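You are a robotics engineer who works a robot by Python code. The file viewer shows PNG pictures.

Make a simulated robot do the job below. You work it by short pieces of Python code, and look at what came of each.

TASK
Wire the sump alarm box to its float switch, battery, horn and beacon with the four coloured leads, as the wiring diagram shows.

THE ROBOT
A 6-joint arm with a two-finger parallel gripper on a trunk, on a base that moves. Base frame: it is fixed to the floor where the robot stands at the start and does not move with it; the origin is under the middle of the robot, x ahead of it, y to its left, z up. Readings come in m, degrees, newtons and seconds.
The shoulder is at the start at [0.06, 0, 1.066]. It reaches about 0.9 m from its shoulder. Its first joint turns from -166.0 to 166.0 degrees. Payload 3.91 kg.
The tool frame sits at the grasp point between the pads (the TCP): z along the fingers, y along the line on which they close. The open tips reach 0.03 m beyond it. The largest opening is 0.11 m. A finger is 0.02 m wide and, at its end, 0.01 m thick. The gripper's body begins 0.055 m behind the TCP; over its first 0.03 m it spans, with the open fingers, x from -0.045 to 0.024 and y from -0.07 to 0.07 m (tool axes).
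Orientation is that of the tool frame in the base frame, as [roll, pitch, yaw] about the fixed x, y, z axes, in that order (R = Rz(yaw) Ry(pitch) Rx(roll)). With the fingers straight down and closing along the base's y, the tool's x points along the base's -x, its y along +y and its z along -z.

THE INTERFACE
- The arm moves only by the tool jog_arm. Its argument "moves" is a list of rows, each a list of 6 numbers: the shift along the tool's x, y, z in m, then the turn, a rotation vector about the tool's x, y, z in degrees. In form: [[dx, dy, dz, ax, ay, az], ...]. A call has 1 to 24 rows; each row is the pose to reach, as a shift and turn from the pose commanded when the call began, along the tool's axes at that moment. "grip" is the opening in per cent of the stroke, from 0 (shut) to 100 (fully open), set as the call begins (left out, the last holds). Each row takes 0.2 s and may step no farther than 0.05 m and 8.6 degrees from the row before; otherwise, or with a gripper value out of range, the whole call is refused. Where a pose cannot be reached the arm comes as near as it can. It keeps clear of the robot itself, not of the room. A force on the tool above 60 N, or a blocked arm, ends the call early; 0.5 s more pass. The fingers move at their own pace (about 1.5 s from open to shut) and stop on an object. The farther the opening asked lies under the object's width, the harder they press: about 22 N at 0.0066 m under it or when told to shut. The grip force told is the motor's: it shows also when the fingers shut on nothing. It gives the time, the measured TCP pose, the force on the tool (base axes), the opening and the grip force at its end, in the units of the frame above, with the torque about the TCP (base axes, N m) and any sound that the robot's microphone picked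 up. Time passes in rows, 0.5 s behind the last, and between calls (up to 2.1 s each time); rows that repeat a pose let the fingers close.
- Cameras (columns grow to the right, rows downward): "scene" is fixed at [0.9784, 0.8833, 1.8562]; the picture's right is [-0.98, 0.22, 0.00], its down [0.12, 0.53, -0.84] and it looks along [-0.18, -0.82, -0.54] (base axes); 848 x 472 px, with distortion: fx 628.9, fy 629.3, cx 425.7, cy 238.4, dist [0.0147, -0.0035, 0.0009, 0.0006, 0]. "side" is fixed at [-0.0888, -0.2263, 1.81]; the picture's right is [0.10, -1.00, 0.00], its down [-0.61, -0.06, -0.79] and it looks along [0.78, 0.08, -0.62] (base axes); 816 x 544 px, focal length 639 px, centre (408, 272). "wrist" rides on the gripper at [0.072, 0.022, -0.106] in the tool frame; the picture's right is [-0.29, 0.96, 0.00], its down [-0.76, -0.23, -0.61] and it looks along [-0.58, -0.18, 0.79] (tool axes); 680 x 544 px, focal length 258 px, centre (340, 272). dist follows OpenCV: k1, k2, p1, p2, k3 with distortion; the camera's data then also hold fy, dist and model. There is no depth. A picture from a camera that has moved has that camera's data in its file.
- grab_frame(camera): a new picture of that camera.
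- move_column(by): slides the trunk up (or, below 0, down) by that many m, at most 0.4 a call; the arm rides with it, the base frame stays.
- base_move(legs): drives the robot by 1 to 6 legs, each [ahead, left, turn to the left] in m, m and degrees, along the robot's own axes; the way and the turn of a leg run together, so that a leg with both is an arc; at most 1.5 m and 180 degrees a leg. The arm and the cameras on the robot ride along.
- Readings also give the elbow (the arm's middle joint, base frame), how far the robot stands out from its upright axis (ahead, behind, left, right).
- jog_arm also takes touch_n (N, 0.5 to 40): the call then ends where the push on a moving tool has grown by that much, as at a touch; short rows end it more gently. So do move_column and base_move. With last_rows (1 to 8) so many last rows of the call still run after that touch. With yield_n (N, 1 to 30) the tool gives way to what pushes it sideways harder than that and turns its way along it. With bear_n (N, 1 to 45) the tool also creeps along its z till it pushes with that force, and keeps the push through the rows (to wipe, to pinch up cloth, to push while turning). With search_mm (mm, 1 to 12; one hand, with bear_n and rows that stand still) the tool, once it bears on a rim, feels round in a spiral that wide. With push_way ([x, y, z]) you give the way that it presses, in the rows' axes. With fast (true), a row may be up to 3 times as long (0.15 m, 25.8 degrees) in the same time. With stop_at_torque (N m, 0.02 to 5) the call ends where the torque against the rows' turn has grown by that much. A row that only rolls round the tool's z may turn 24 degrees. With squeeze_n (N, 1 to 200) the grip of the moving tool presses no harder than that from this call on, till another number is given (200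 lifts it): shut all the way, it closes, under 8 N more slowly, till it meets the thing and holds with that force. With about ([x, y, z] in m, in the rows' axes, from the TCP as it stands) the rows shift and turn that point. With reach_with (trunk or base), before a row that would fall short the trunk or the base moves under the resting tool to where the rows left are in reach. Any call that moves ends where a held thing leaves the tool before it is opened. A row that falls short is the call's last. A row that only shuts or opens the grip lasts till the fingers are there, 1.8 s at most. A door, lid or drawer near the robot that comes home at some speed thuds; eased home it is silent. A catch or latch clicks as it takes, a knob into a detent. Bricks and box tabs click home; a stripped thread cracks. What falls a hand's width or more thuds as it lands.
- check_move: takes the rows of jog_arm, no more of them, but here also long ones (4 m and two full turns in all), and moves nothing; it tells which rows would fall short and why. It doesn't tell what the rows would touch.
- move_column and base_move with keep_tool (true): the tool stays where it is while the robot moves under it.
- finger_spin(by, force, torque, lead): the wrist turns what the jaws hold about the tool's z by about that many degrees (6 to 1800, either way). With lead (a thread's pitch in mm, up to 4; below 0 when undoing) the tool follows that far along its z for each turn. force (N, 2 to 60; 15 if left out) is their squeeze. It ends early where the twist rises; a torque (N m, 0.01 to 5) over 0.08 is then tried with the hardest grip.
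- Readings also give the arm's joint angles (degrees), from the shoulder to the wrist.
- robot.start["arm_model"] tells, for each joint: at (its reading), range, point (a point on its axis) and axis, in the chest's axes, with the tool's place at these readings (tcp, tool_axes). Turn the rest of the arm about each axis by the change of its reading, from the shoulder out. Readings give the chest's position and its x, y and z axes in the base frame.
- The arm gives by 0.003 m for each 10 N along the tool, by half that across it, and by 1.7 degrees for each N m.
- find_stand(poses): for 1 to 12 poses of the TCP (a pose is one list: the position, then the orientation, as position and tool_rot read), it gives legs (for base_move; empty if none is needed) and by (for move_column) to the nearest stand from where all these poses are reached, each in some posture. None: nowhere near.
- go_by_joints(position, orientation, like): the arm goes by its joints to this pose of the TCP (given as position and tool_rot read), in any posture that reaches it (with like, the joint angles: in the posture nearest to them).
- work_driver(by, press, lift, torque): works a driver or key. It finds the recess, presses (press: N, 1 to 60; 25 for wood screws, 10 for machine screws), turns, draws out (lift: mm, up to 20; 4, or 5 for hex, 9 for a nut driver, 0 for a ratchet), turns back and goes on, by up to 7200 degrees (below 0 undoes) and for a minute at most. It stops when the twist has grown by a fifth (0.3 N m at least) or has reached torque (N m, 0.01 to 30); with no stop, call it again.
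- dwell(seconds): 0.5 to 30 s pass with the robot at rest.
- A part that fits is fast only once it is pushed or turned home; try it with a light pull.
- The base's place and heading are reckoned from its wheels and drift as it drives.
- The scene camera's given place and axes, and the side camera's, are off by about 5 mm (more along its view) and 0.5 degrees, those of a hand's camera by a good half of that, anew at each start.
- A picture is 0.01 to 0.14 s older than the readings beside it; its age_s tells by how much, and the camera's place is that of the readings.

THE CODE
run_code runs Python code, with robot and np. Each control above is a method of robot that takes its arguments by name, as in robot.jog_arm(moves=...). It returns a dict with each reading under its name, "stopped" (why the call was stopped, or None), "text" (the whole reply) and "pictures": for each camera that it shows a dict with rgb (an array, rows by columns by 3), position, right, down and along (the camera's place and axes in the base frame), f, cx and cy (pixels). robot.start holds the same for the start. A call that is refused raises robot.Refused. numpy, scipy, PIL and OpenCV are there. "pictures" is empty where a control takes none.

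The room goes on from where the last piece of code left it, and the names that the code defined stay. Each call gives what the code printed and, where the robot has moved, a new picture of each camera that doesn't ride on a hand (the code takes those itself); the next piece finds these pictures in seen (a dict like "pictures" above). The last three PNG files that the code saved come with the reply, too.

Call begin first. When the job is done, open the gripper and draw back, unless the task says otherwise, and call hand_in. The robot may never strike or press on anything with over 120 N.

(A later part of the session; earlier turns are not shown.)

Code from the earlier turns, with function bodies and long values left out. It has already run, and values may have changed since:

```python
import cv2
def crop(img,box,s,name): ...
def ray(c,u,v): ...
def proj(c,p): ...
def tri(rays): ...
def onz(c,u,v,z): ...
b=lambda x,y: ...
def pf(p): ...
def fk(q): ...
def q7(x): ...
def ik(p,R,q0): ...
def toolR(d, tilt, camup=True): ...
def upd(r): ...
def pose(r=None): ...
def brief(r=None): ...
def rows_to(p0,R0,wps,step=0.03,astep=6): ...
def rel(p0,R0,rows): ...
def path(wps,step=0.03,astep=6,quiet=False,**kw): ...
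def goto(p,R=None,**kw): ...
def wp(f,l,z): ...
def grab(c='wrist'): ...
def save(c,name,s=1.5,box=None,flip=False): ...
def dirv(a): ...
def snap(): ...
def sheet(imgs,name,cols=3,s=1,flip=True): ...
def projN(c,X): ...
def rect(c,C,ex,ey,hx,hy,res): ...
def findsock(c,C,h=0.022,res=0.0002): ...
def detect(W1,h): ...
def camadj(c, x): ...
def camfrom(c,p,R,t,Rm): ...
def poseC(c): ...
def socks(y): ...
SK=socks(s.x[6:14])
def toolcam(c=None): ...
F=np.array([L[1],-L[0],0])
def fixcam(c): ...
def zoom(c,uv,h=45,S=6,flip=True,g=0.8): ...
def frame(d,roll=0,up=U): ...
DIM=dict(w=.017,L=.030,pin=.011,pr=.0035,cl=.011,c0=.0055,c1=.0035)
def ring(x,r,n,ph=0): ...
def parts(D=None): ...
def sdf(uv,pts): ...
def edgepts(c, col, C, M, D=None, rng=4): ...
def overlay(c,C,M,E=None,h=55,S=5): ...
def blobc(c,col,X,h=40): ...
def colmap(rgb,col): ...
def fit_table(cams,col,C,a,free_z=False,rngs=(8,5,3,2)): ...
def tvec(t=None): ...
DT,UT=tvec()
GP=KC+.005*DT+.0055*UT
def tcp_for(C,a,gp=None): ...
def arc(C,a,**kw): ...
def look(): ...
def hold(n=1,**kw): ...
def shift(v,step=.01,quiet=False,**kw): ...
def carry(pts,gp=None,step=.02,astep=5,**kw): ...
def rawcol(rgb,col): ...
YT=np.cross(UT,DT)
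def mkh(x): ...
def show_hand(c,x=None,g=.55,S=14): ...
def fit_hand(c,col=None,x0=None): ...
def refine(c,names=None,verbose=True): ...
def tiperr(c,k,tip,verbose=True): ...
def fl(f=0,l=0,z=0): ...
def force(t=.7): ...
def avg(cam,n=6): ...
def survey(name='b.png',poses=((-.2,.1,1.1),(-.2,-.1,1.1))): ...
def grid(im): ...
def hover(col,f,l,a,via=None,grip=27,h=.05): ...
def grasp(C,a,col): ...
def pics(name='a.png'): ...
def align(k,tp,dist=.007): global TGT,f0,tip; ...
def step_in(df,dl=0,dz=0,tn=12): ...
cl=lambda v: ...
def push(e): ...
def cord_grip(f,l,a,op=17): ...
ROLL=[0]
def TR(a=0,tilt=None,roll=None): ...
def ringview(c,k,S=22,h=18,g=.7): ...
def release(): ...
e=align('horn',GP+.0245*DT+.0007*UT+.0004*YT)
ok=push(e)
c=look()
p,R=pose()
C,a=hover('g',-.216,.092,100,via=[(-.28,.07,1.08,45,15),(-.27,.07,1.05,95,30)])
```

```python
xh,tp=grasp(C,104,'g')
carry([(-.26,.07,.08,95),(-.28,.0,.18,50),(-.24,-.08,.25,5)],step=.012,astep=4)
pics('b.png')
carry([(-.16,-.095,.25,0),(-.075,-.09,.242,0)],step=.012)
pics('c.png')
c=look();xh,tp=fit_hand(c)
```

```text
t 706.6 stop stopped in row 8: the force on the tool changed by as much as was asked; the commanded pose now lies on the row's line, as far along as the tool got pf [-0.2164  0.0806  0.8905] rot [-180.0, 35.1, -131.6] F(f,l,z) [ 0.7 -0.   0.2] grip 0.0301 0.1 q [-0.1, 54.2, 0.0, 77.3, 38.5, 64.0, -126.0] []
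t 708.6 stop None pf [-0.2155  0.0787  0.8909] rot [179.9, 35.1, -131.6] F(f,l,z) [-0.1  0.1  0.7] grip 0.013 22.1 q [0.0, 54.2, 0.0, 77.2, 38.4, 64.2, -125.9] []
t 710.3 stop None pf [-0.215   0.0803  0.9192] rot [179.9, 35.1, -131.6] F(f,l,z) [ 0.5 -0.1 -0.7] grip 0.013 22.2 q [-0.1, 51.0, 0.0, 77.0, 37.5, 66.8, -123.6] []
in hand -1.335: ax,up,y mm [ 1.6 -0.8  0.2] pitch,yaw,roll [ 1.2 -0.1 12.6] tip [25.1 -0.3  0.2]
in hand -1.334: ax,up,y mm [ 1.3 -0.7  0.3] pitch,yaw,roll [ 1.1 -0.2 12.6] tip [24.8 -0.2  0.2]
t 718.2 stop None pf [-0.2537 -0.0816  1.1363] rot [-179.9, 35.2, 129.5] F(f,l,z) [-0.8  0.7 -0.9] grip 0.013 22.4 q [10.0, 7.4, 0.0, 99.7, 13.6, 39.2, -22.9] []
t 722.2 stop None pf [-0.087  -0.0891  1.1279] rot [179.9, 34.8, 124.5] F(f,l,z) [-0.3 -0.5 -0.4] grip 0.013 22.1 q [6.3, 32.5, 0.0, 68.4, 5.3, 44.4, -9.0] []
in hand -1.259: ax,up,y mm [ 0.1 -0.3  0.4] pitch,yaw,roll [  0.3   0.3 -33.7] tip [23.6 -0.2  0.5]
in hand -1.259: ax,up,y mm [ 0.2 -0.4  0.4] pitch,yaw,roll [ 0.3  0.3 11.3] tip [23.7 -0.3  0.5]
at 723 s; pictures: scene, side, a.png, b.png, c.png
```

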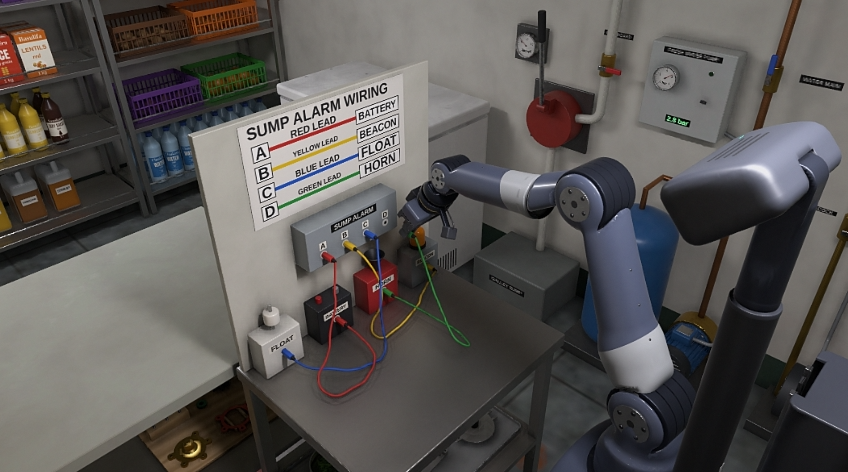

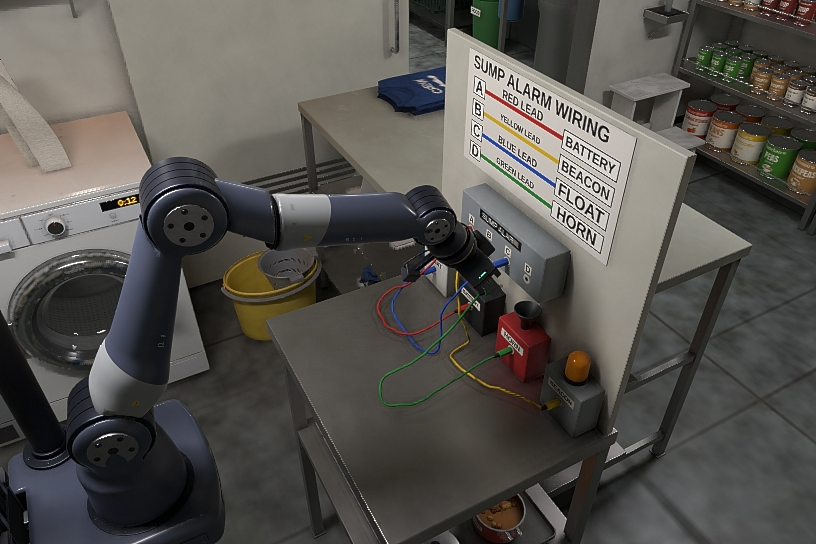

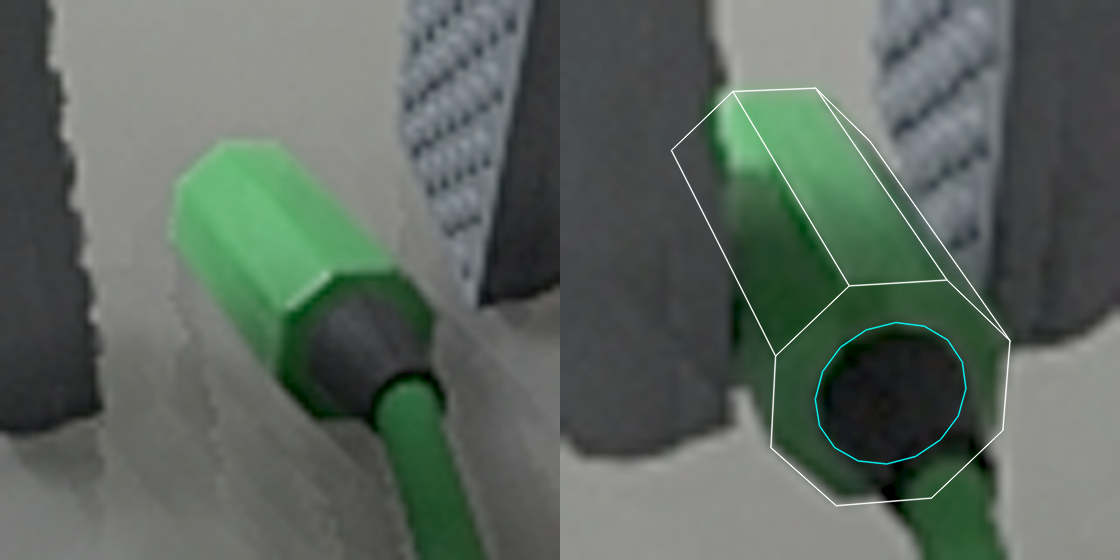

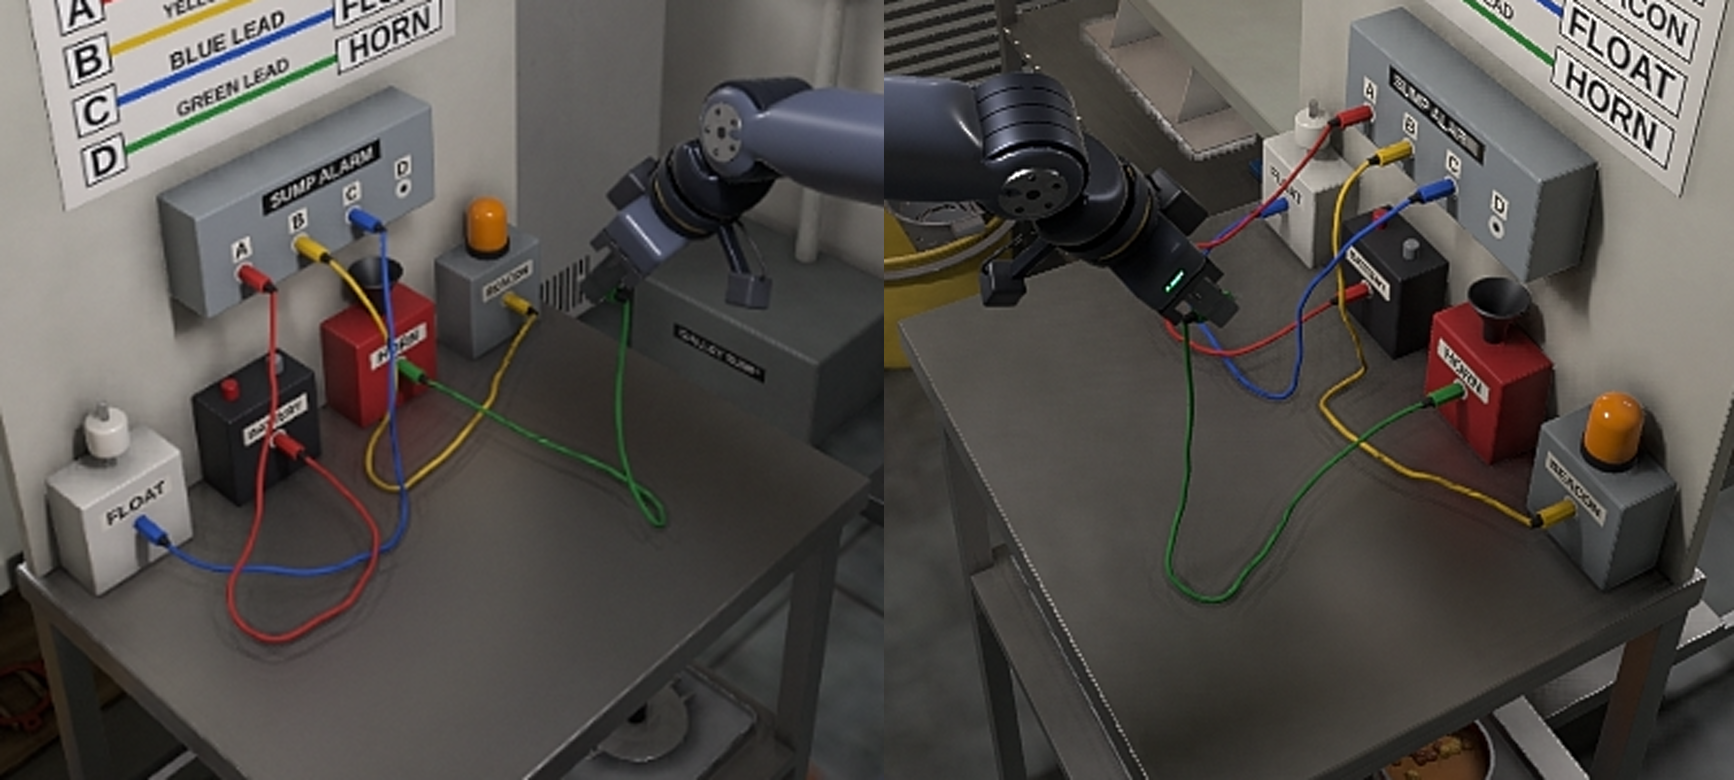

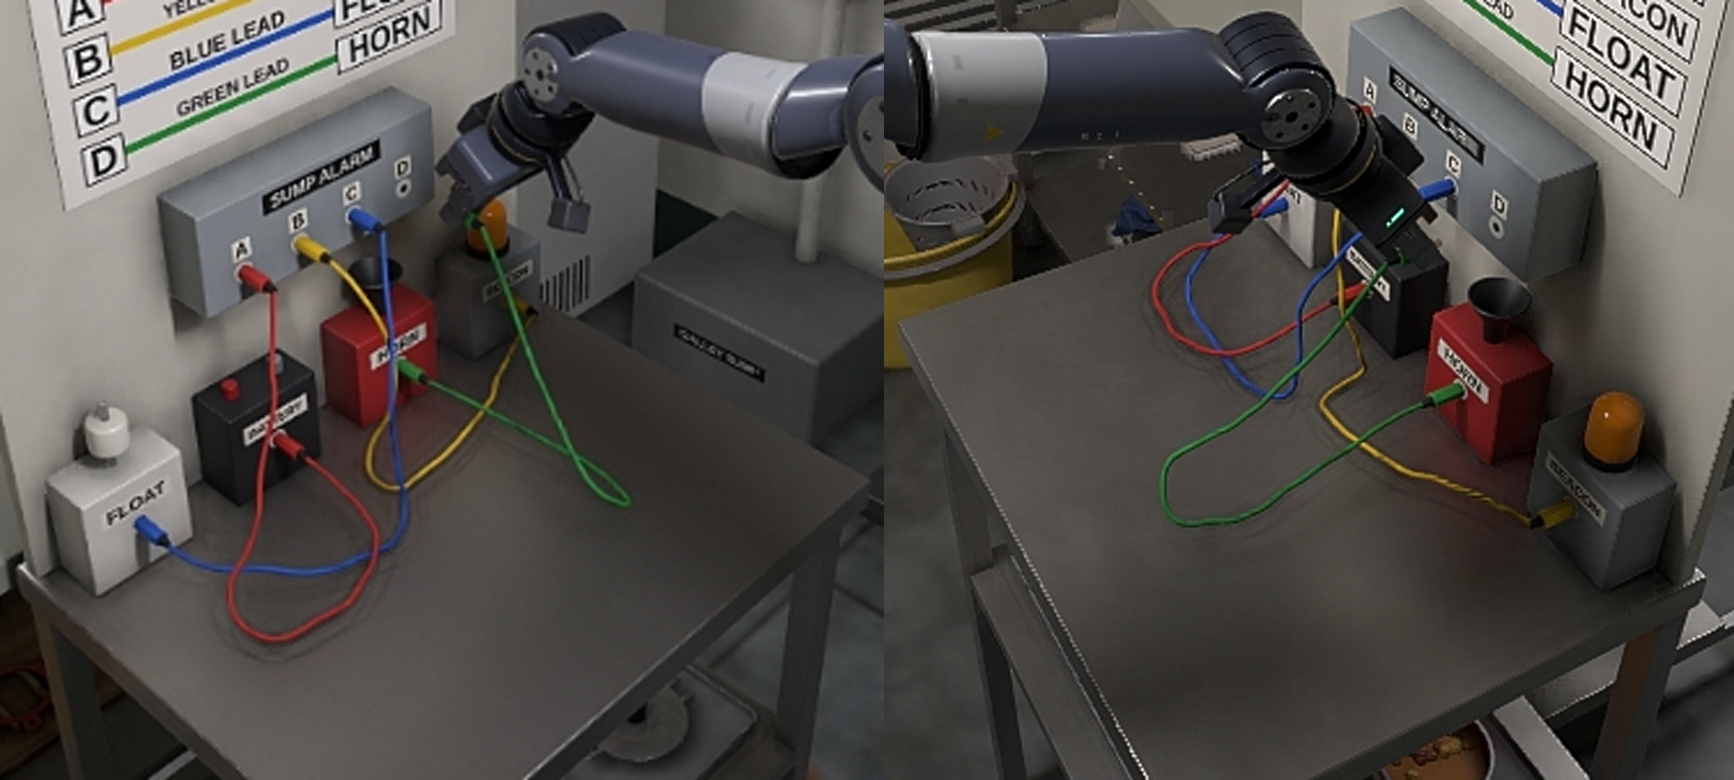

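```python
e=align('D',GP+.0235*DT+.0006*UT+.0003*YT)
c=look();sheet([ringview(c,'D',g=.5)],'a.png',cols=1);save(c,'b.png',flip=True)
```

```text
refine [] d(f,l,z) mm [0. 0. 0.] cost 0.0
tip - socket (f,l,z) mm [-16.2  -0.2  -0.6] axis yaw 0.1 pitch -0.1
refine [] d(f,l,z) mm [0. 0. 0.] cost 0.0
tip - socket (f,l,z) mm [-7.8 -0.6  1.5] axis yaw 0.1 pitch -0.1
refine [] d(f,l,z) mm [0. 0. 0.] cost 0.0
tip - socket (f,l,z) mm [-8.   1.  -0.5] axis yaw 0.1 pitch -0.2
at 730 s; pictures: scene, side, a.png, b.png
```

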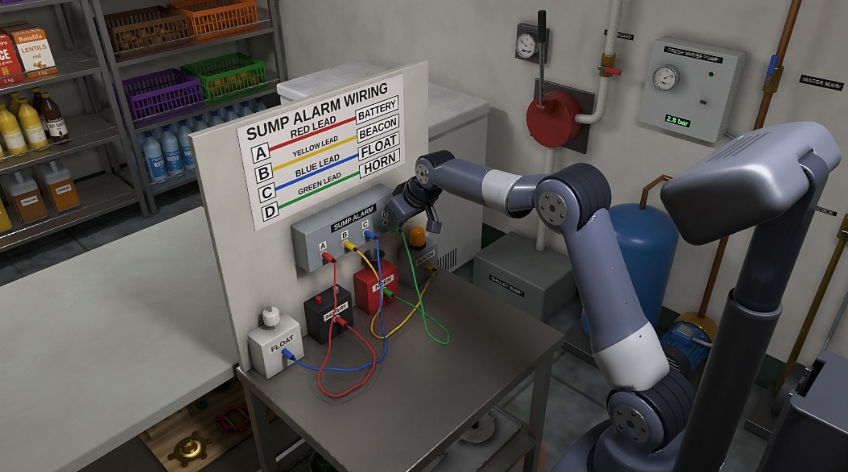

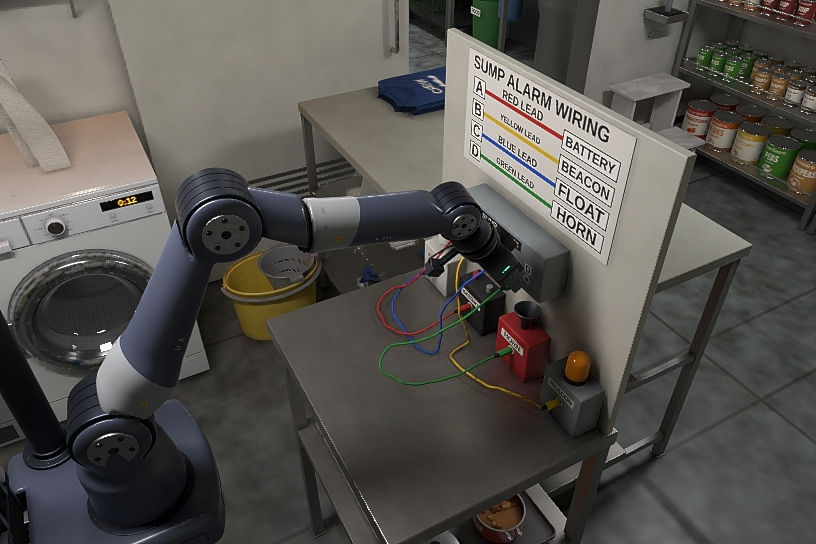

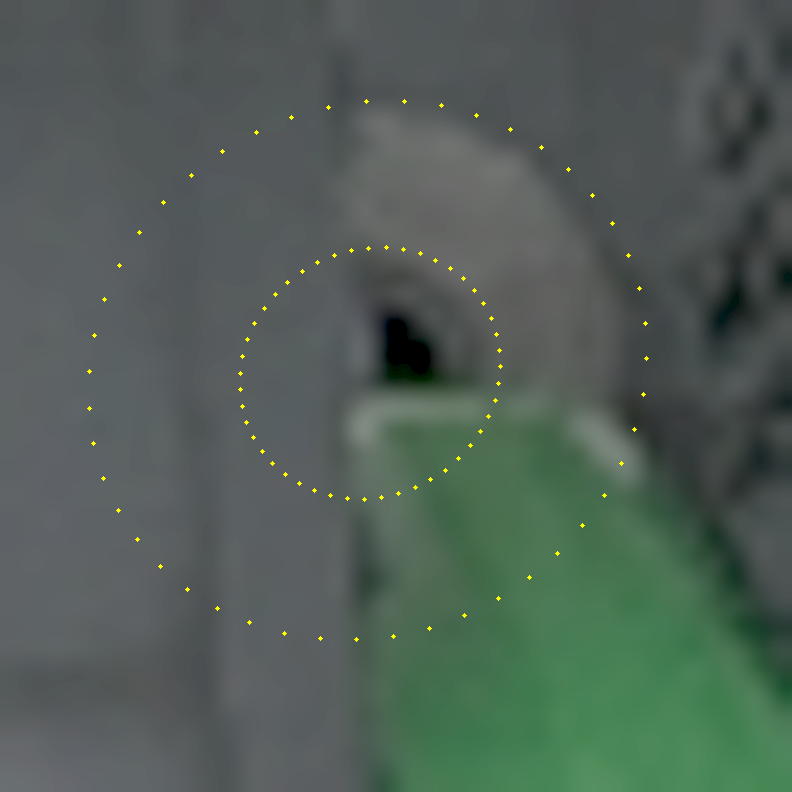

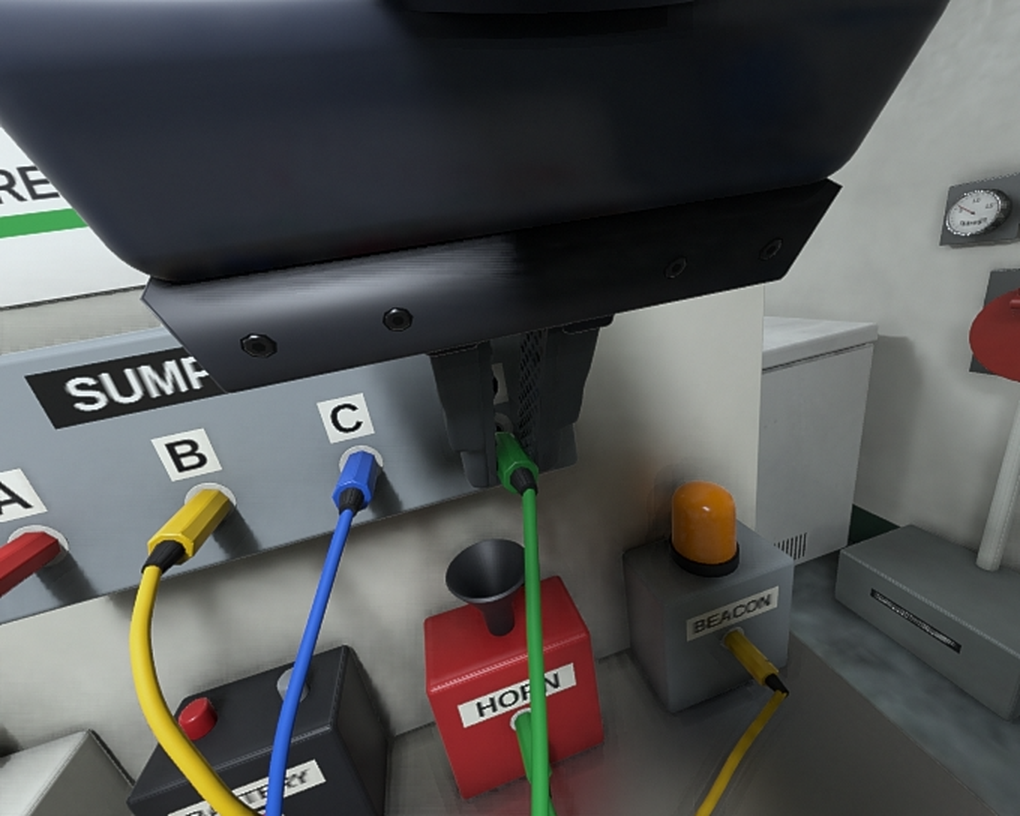

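```python
ok=push(e);print(ok)
```

```text
tip [ 0.8  0.1 -0. ] F [-0.8  0.1  1.6] []
tip [1.6 0.  0. ] F [-3.7 -0.2  1.6] []
tip [2.6 0.2 0.6] F [-5.7 -0.9  0.7] []
tip [3.6 0.1 0.8] F [-8.6 -0.3  0.7] []
tip [ 3.5 -0.2  0.7] F [-9.6 -1.5  0.4] []
tip [ 4.7  0.9 -0.2] F [-11.   -0.3   0.5] []
tip [ 8.9 -1.  -0.1] F [-9.9 -0.1  1. ] ['heard: snap']
tip [8.9 0.1 0.3] F [-9.6 -1.4 -1.4] []
tip [8.9 0.1 0.3] F [-14.1  -1.7   0.5] []
ease
tip [8.9 0.2 0.7] F [-7.8 -0.7  1. ] []
tip [8.6 0.2 0.6] F [ 2.9  0.  -0.3] []
tip [9.3 0.6 0.3] F [-2.2 -0.7  0.3] []
True
at 751 s; pictures: scene, side, a.png
```

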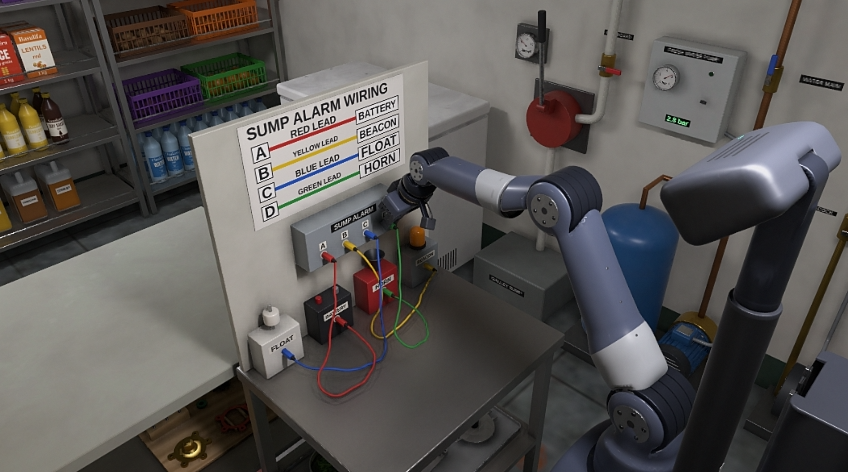

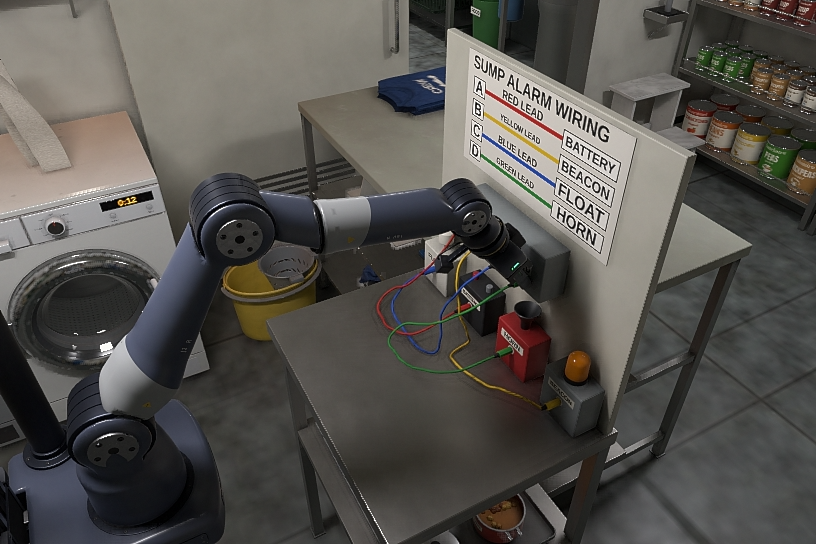

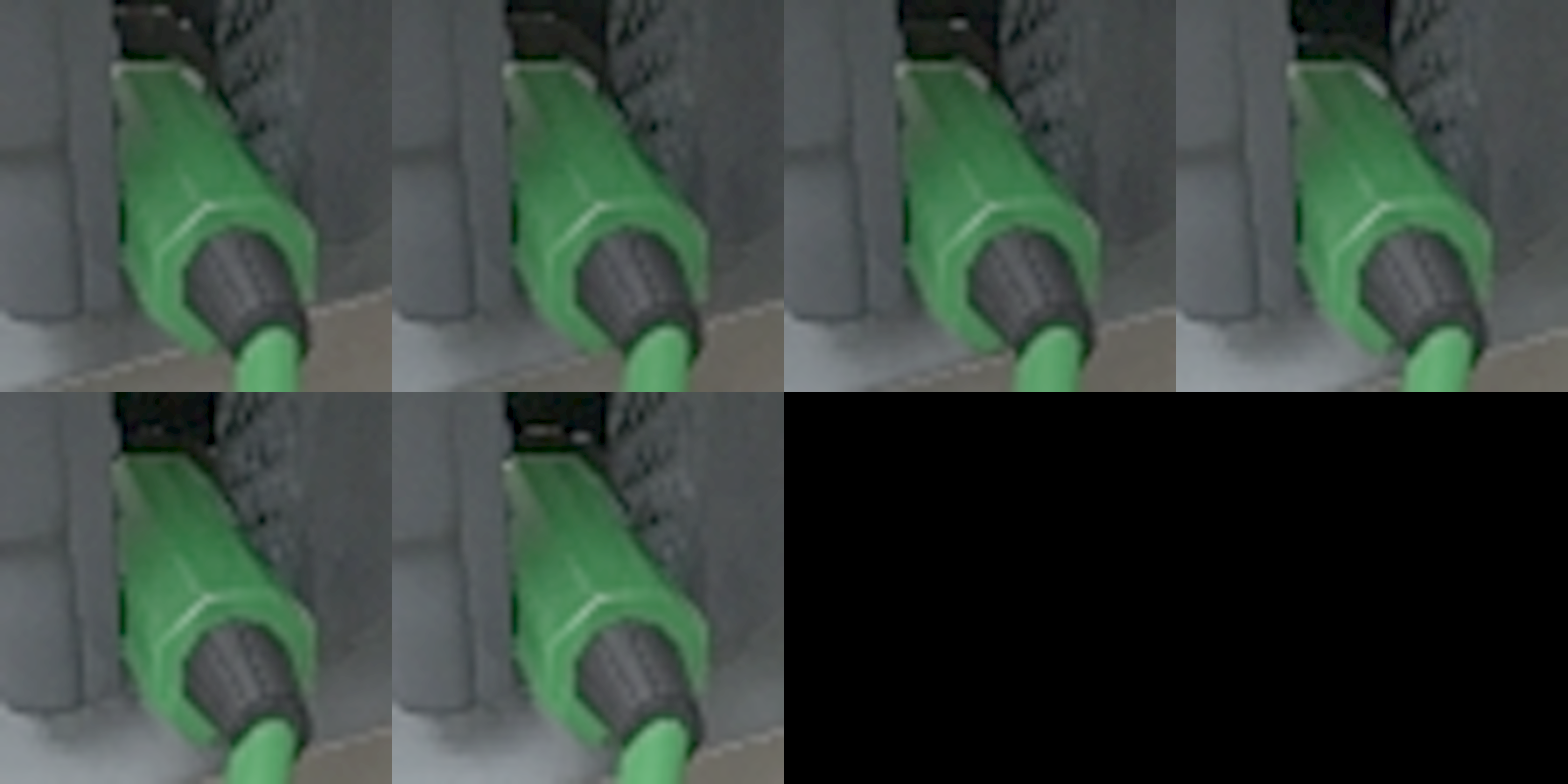

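```python
release()
goto(wp(-.16,-.12,1.25),TR(0,25),quiet=True,grip=100)
V=[]
for f,l,z,a_,t in [(-.14,-.17,1.17,50,20),(-.15,-.22,1.03,45,15)]:
    goto(wp(f,l,z),TR(a_,t),quiet=True,step=.02);V.append(look())
path([(wp(-.2,-.2,1.22),TR(30,20)),(wp(-.22,0,1.25),TR(0,25))],quiet=True);V.append(look())
for f,l,z,a_,t in [(-.14,.19,1.2,-50,20),(-.15,.29,1.06,-45,15)]:
    goto(wp(f,l,z),TR(a_,t),quiet=True,step=.02);V.append(look())
path([(wp(-.22,.26,1.22),TR(-30,20)),(wp(-.34,0,1.25),TR(0,35))]);V.append(look())
sheet(V,'a.png',cols=3,s=.95)
```

```text
t 755.9 stop None pf [-0.0764 -0.0908  1.1952] rot [-179.7, 35.2, 124.9] F(f,l,z) [-0.7  0.  -0.5] grip 0.031 0.0 q [6.3, 32.1, 0.0, 57.6, 4.2, 55.4, -7.8] []
t 779.0 stop None pf [-0.3403 -0.0021  1.2523] rot [-179.6, 35.0, 124.4] F(f,l,z) [-0.4 -0.7  0.7] grip 0.1098 0.1 q [-8.2, -10.5, 0.0, 95.1, -5.7, 61.0, 9.6] []
at 780 s; pictures: scene, side, a.png
```

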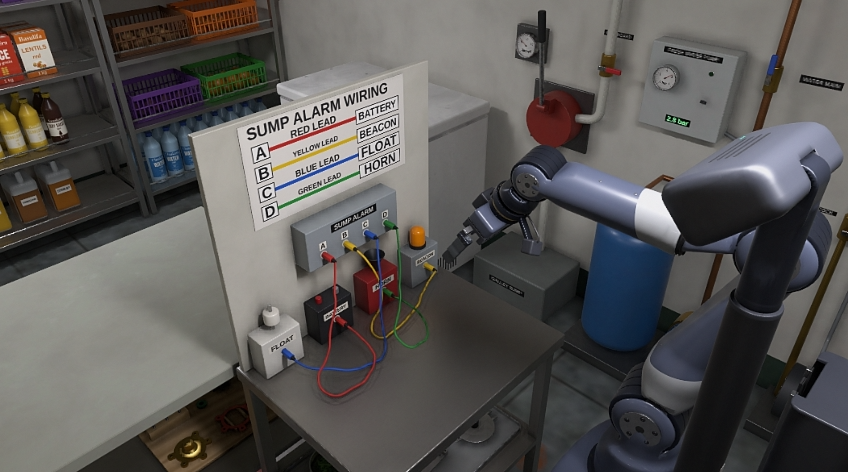

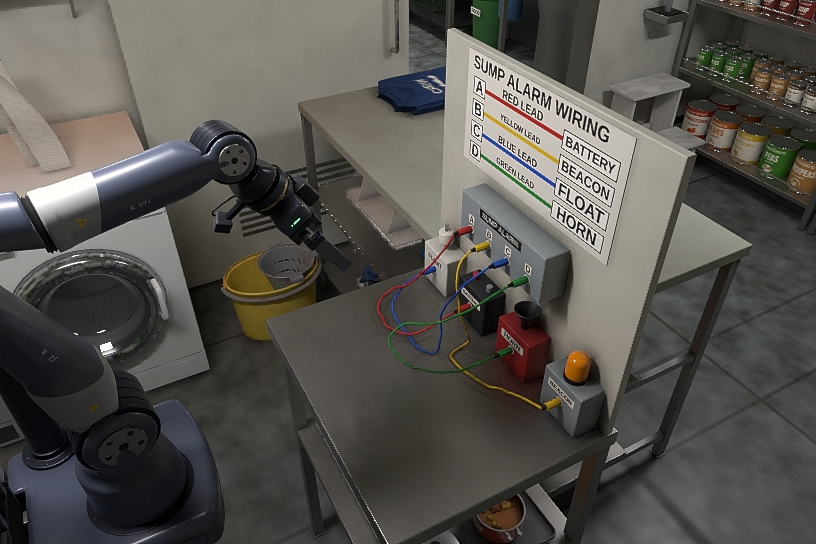

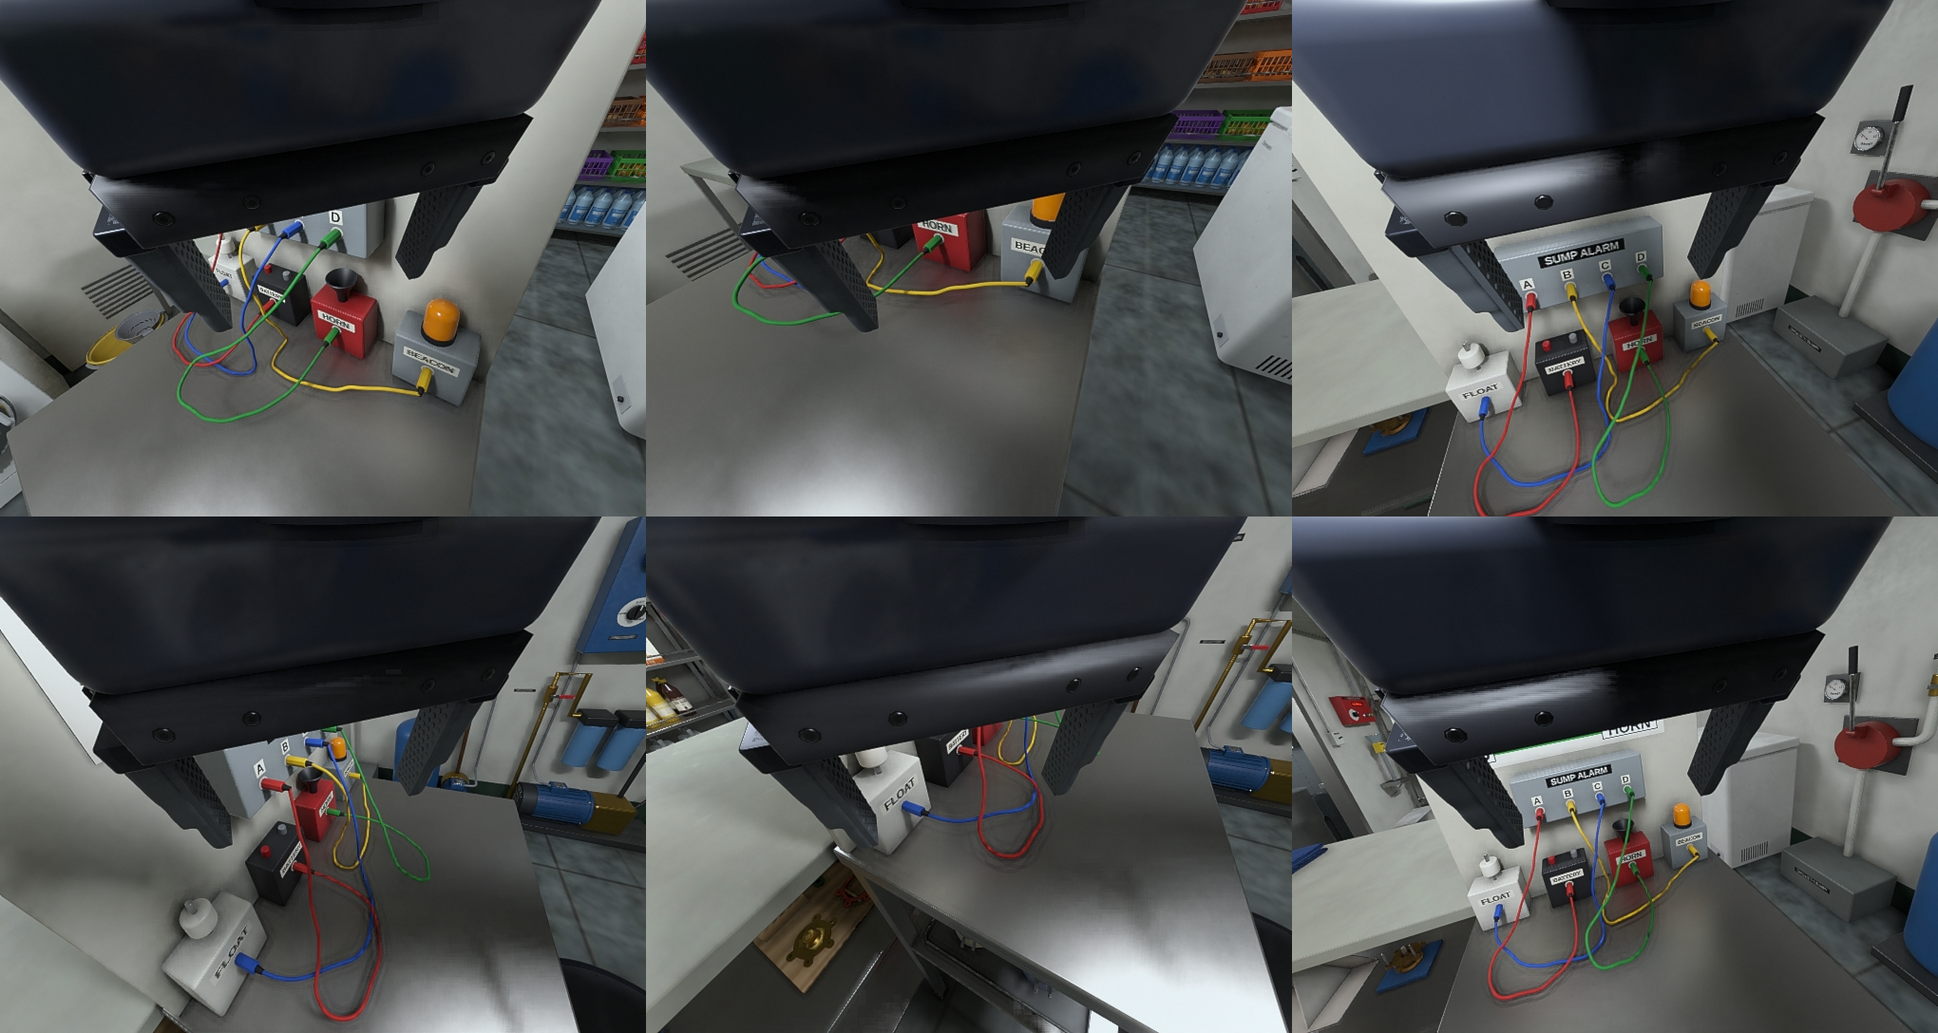

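```python
T=[]
for k,i in [('A',3),('B',3),('C',0),('D',0),('float',3),('batt',4),('horn',1),('beacon',1)]:
    t=overlay(V[i],SK[k]-F*DIM['L']/2,frame(F),h=22,S=9)[::-1,::-1].copy();cv2.putText(t,k,(5,25),0,.9,(255,255,0),2);T.append(t)
sheet(T,'a.png',cols=4,flip=False)
r=upd(robot.dwell(seconds=10));print(r['text'])
s_=grab('scene');save(s_,'b.png',3.2,(220,60,470,420))
```

```text
time: 789.5
position: [0.701, -0.0013, 1.2523]
tool_rot: [-179.6, 35.0, 124.4]
force: [0.1, 1.0, 0.6]
mean force: [0.07, 0.03, 0.02]
wrist_torque: [0.01, 0.0, -0.02]
grip_width: 0.1098
grip_force: 0.0
joint angles: [-8.2, -10.5, 0.0, 95.1, -5.7, 61.0, 9.6]
elbow: [0.4055, 0.3447, 1.4165]
trunk travel left (down, up): [-0.506, 0.084]
robot x, y, heading: [0.4403, 0.3227, -55.5]
stands out: [0.441, 0.296, 0.296, 0.296]
chest position: [0.4366, 0.3238, 1.0669]
chest axes: [[0.5674, -0.8234, 0.0001], [0.8234, 0.5674, -0.0005], [0.0004, 0.0003, 1.0]]
at 790 s; pictures: scene, side, a.png, b.png
```

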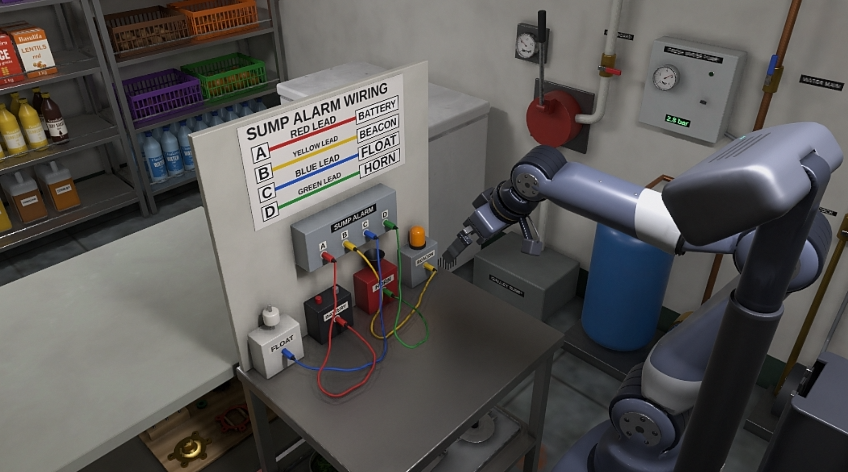

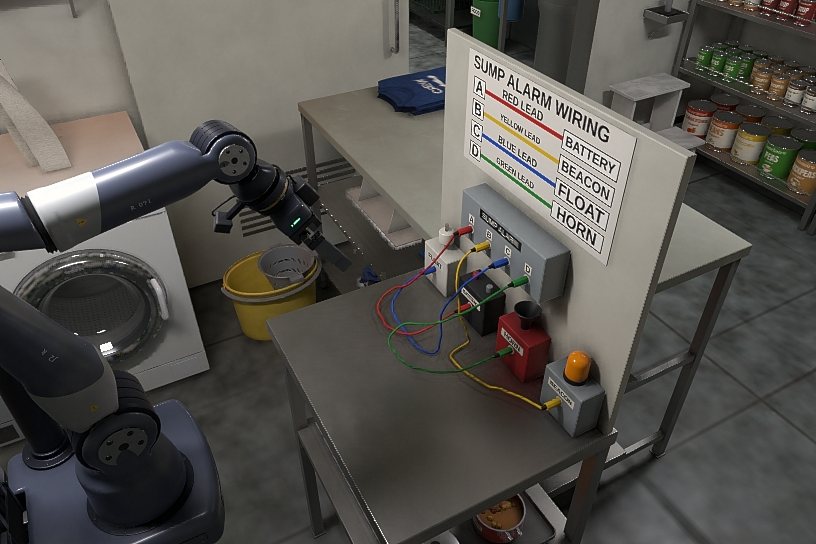

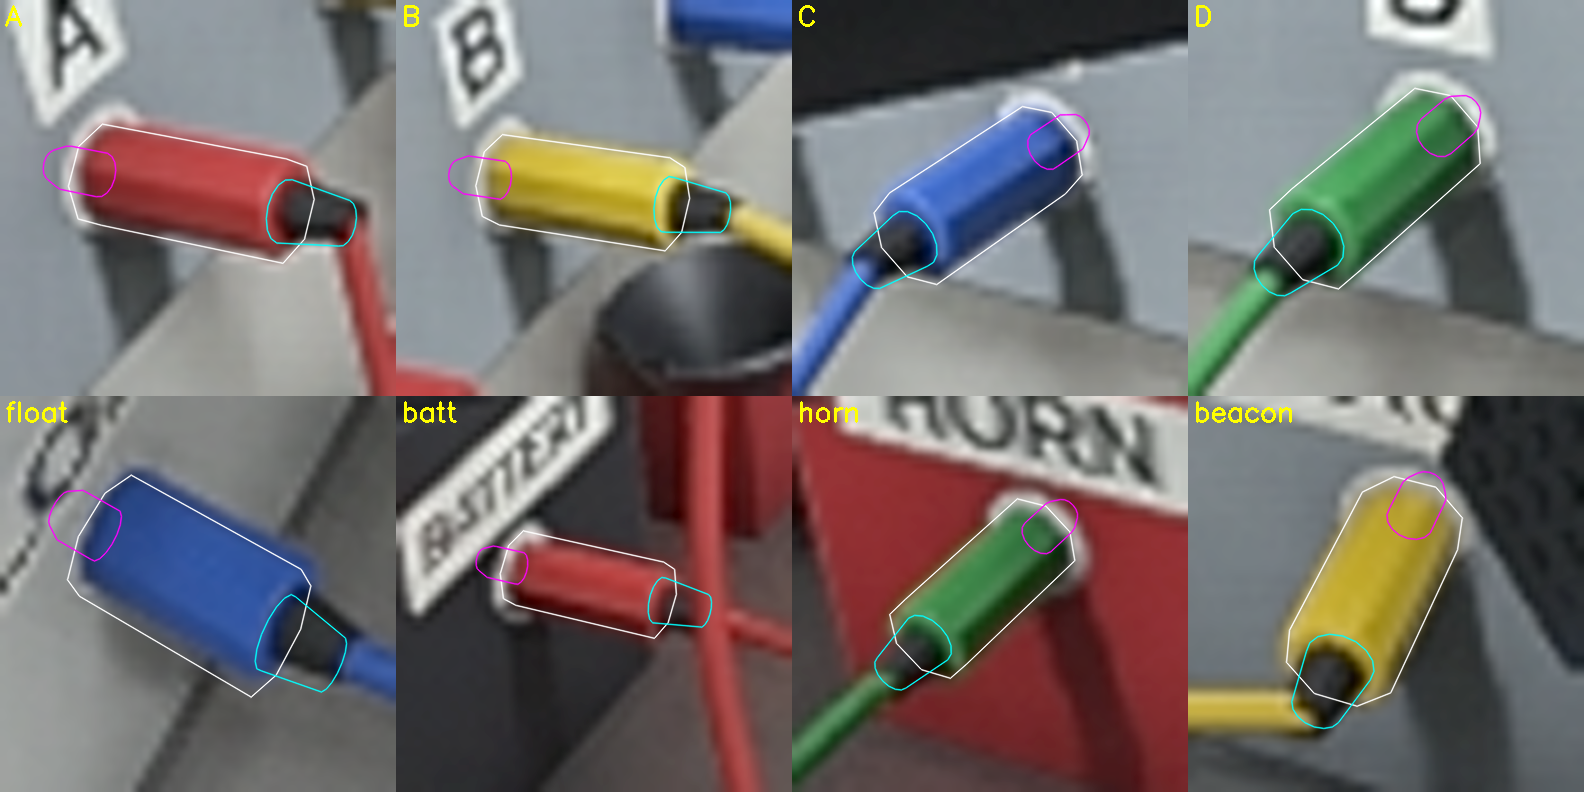

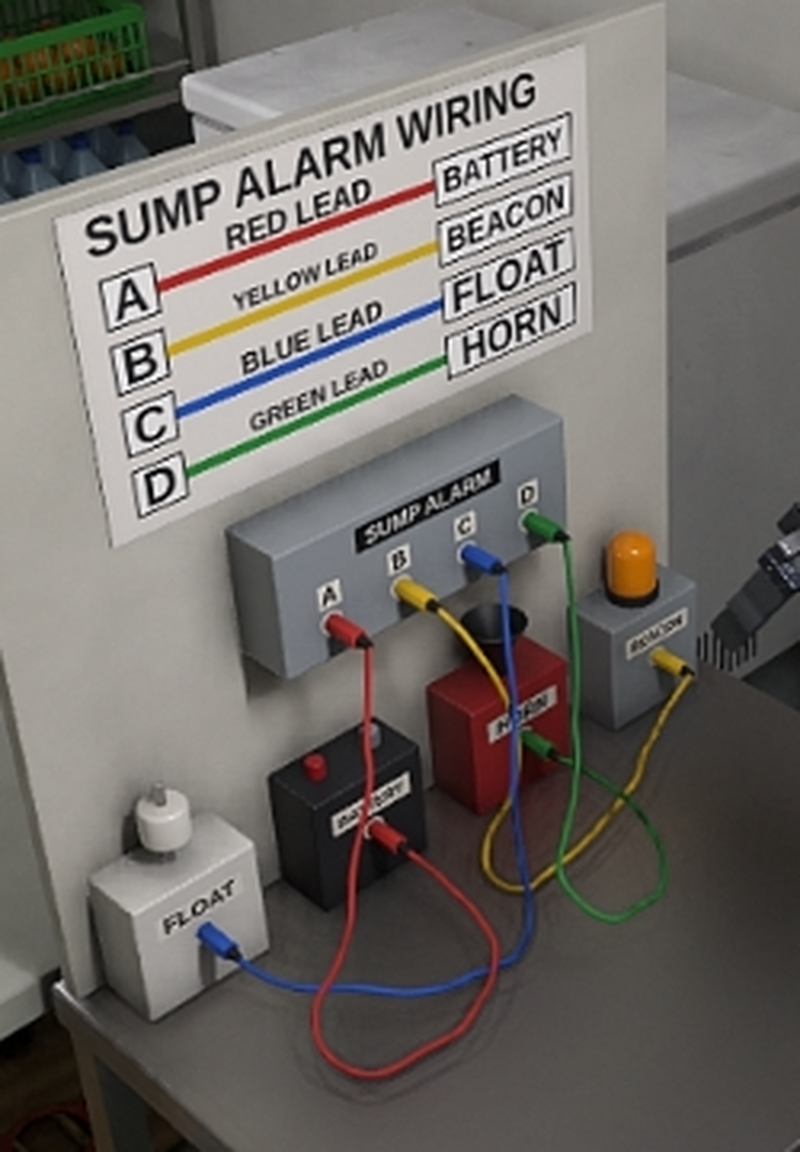

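```python
from PIL import Image
for c in ["scene","side","wrist"]:
    r = robot.grab_frame(camera=c)
    im = Image.fromarray(np.asarray(r["pictures"][c]["rgb"]).astype(np.uint8))
    im = im.resize((im.width*2, im.height*2), Image.LANCZOS)
    im.save(f"final_{c}.png")
print(r["text"])
```

```text
taken
at 790 s; pictures: final_scene.png, final_side.png, final_wrist.png
```

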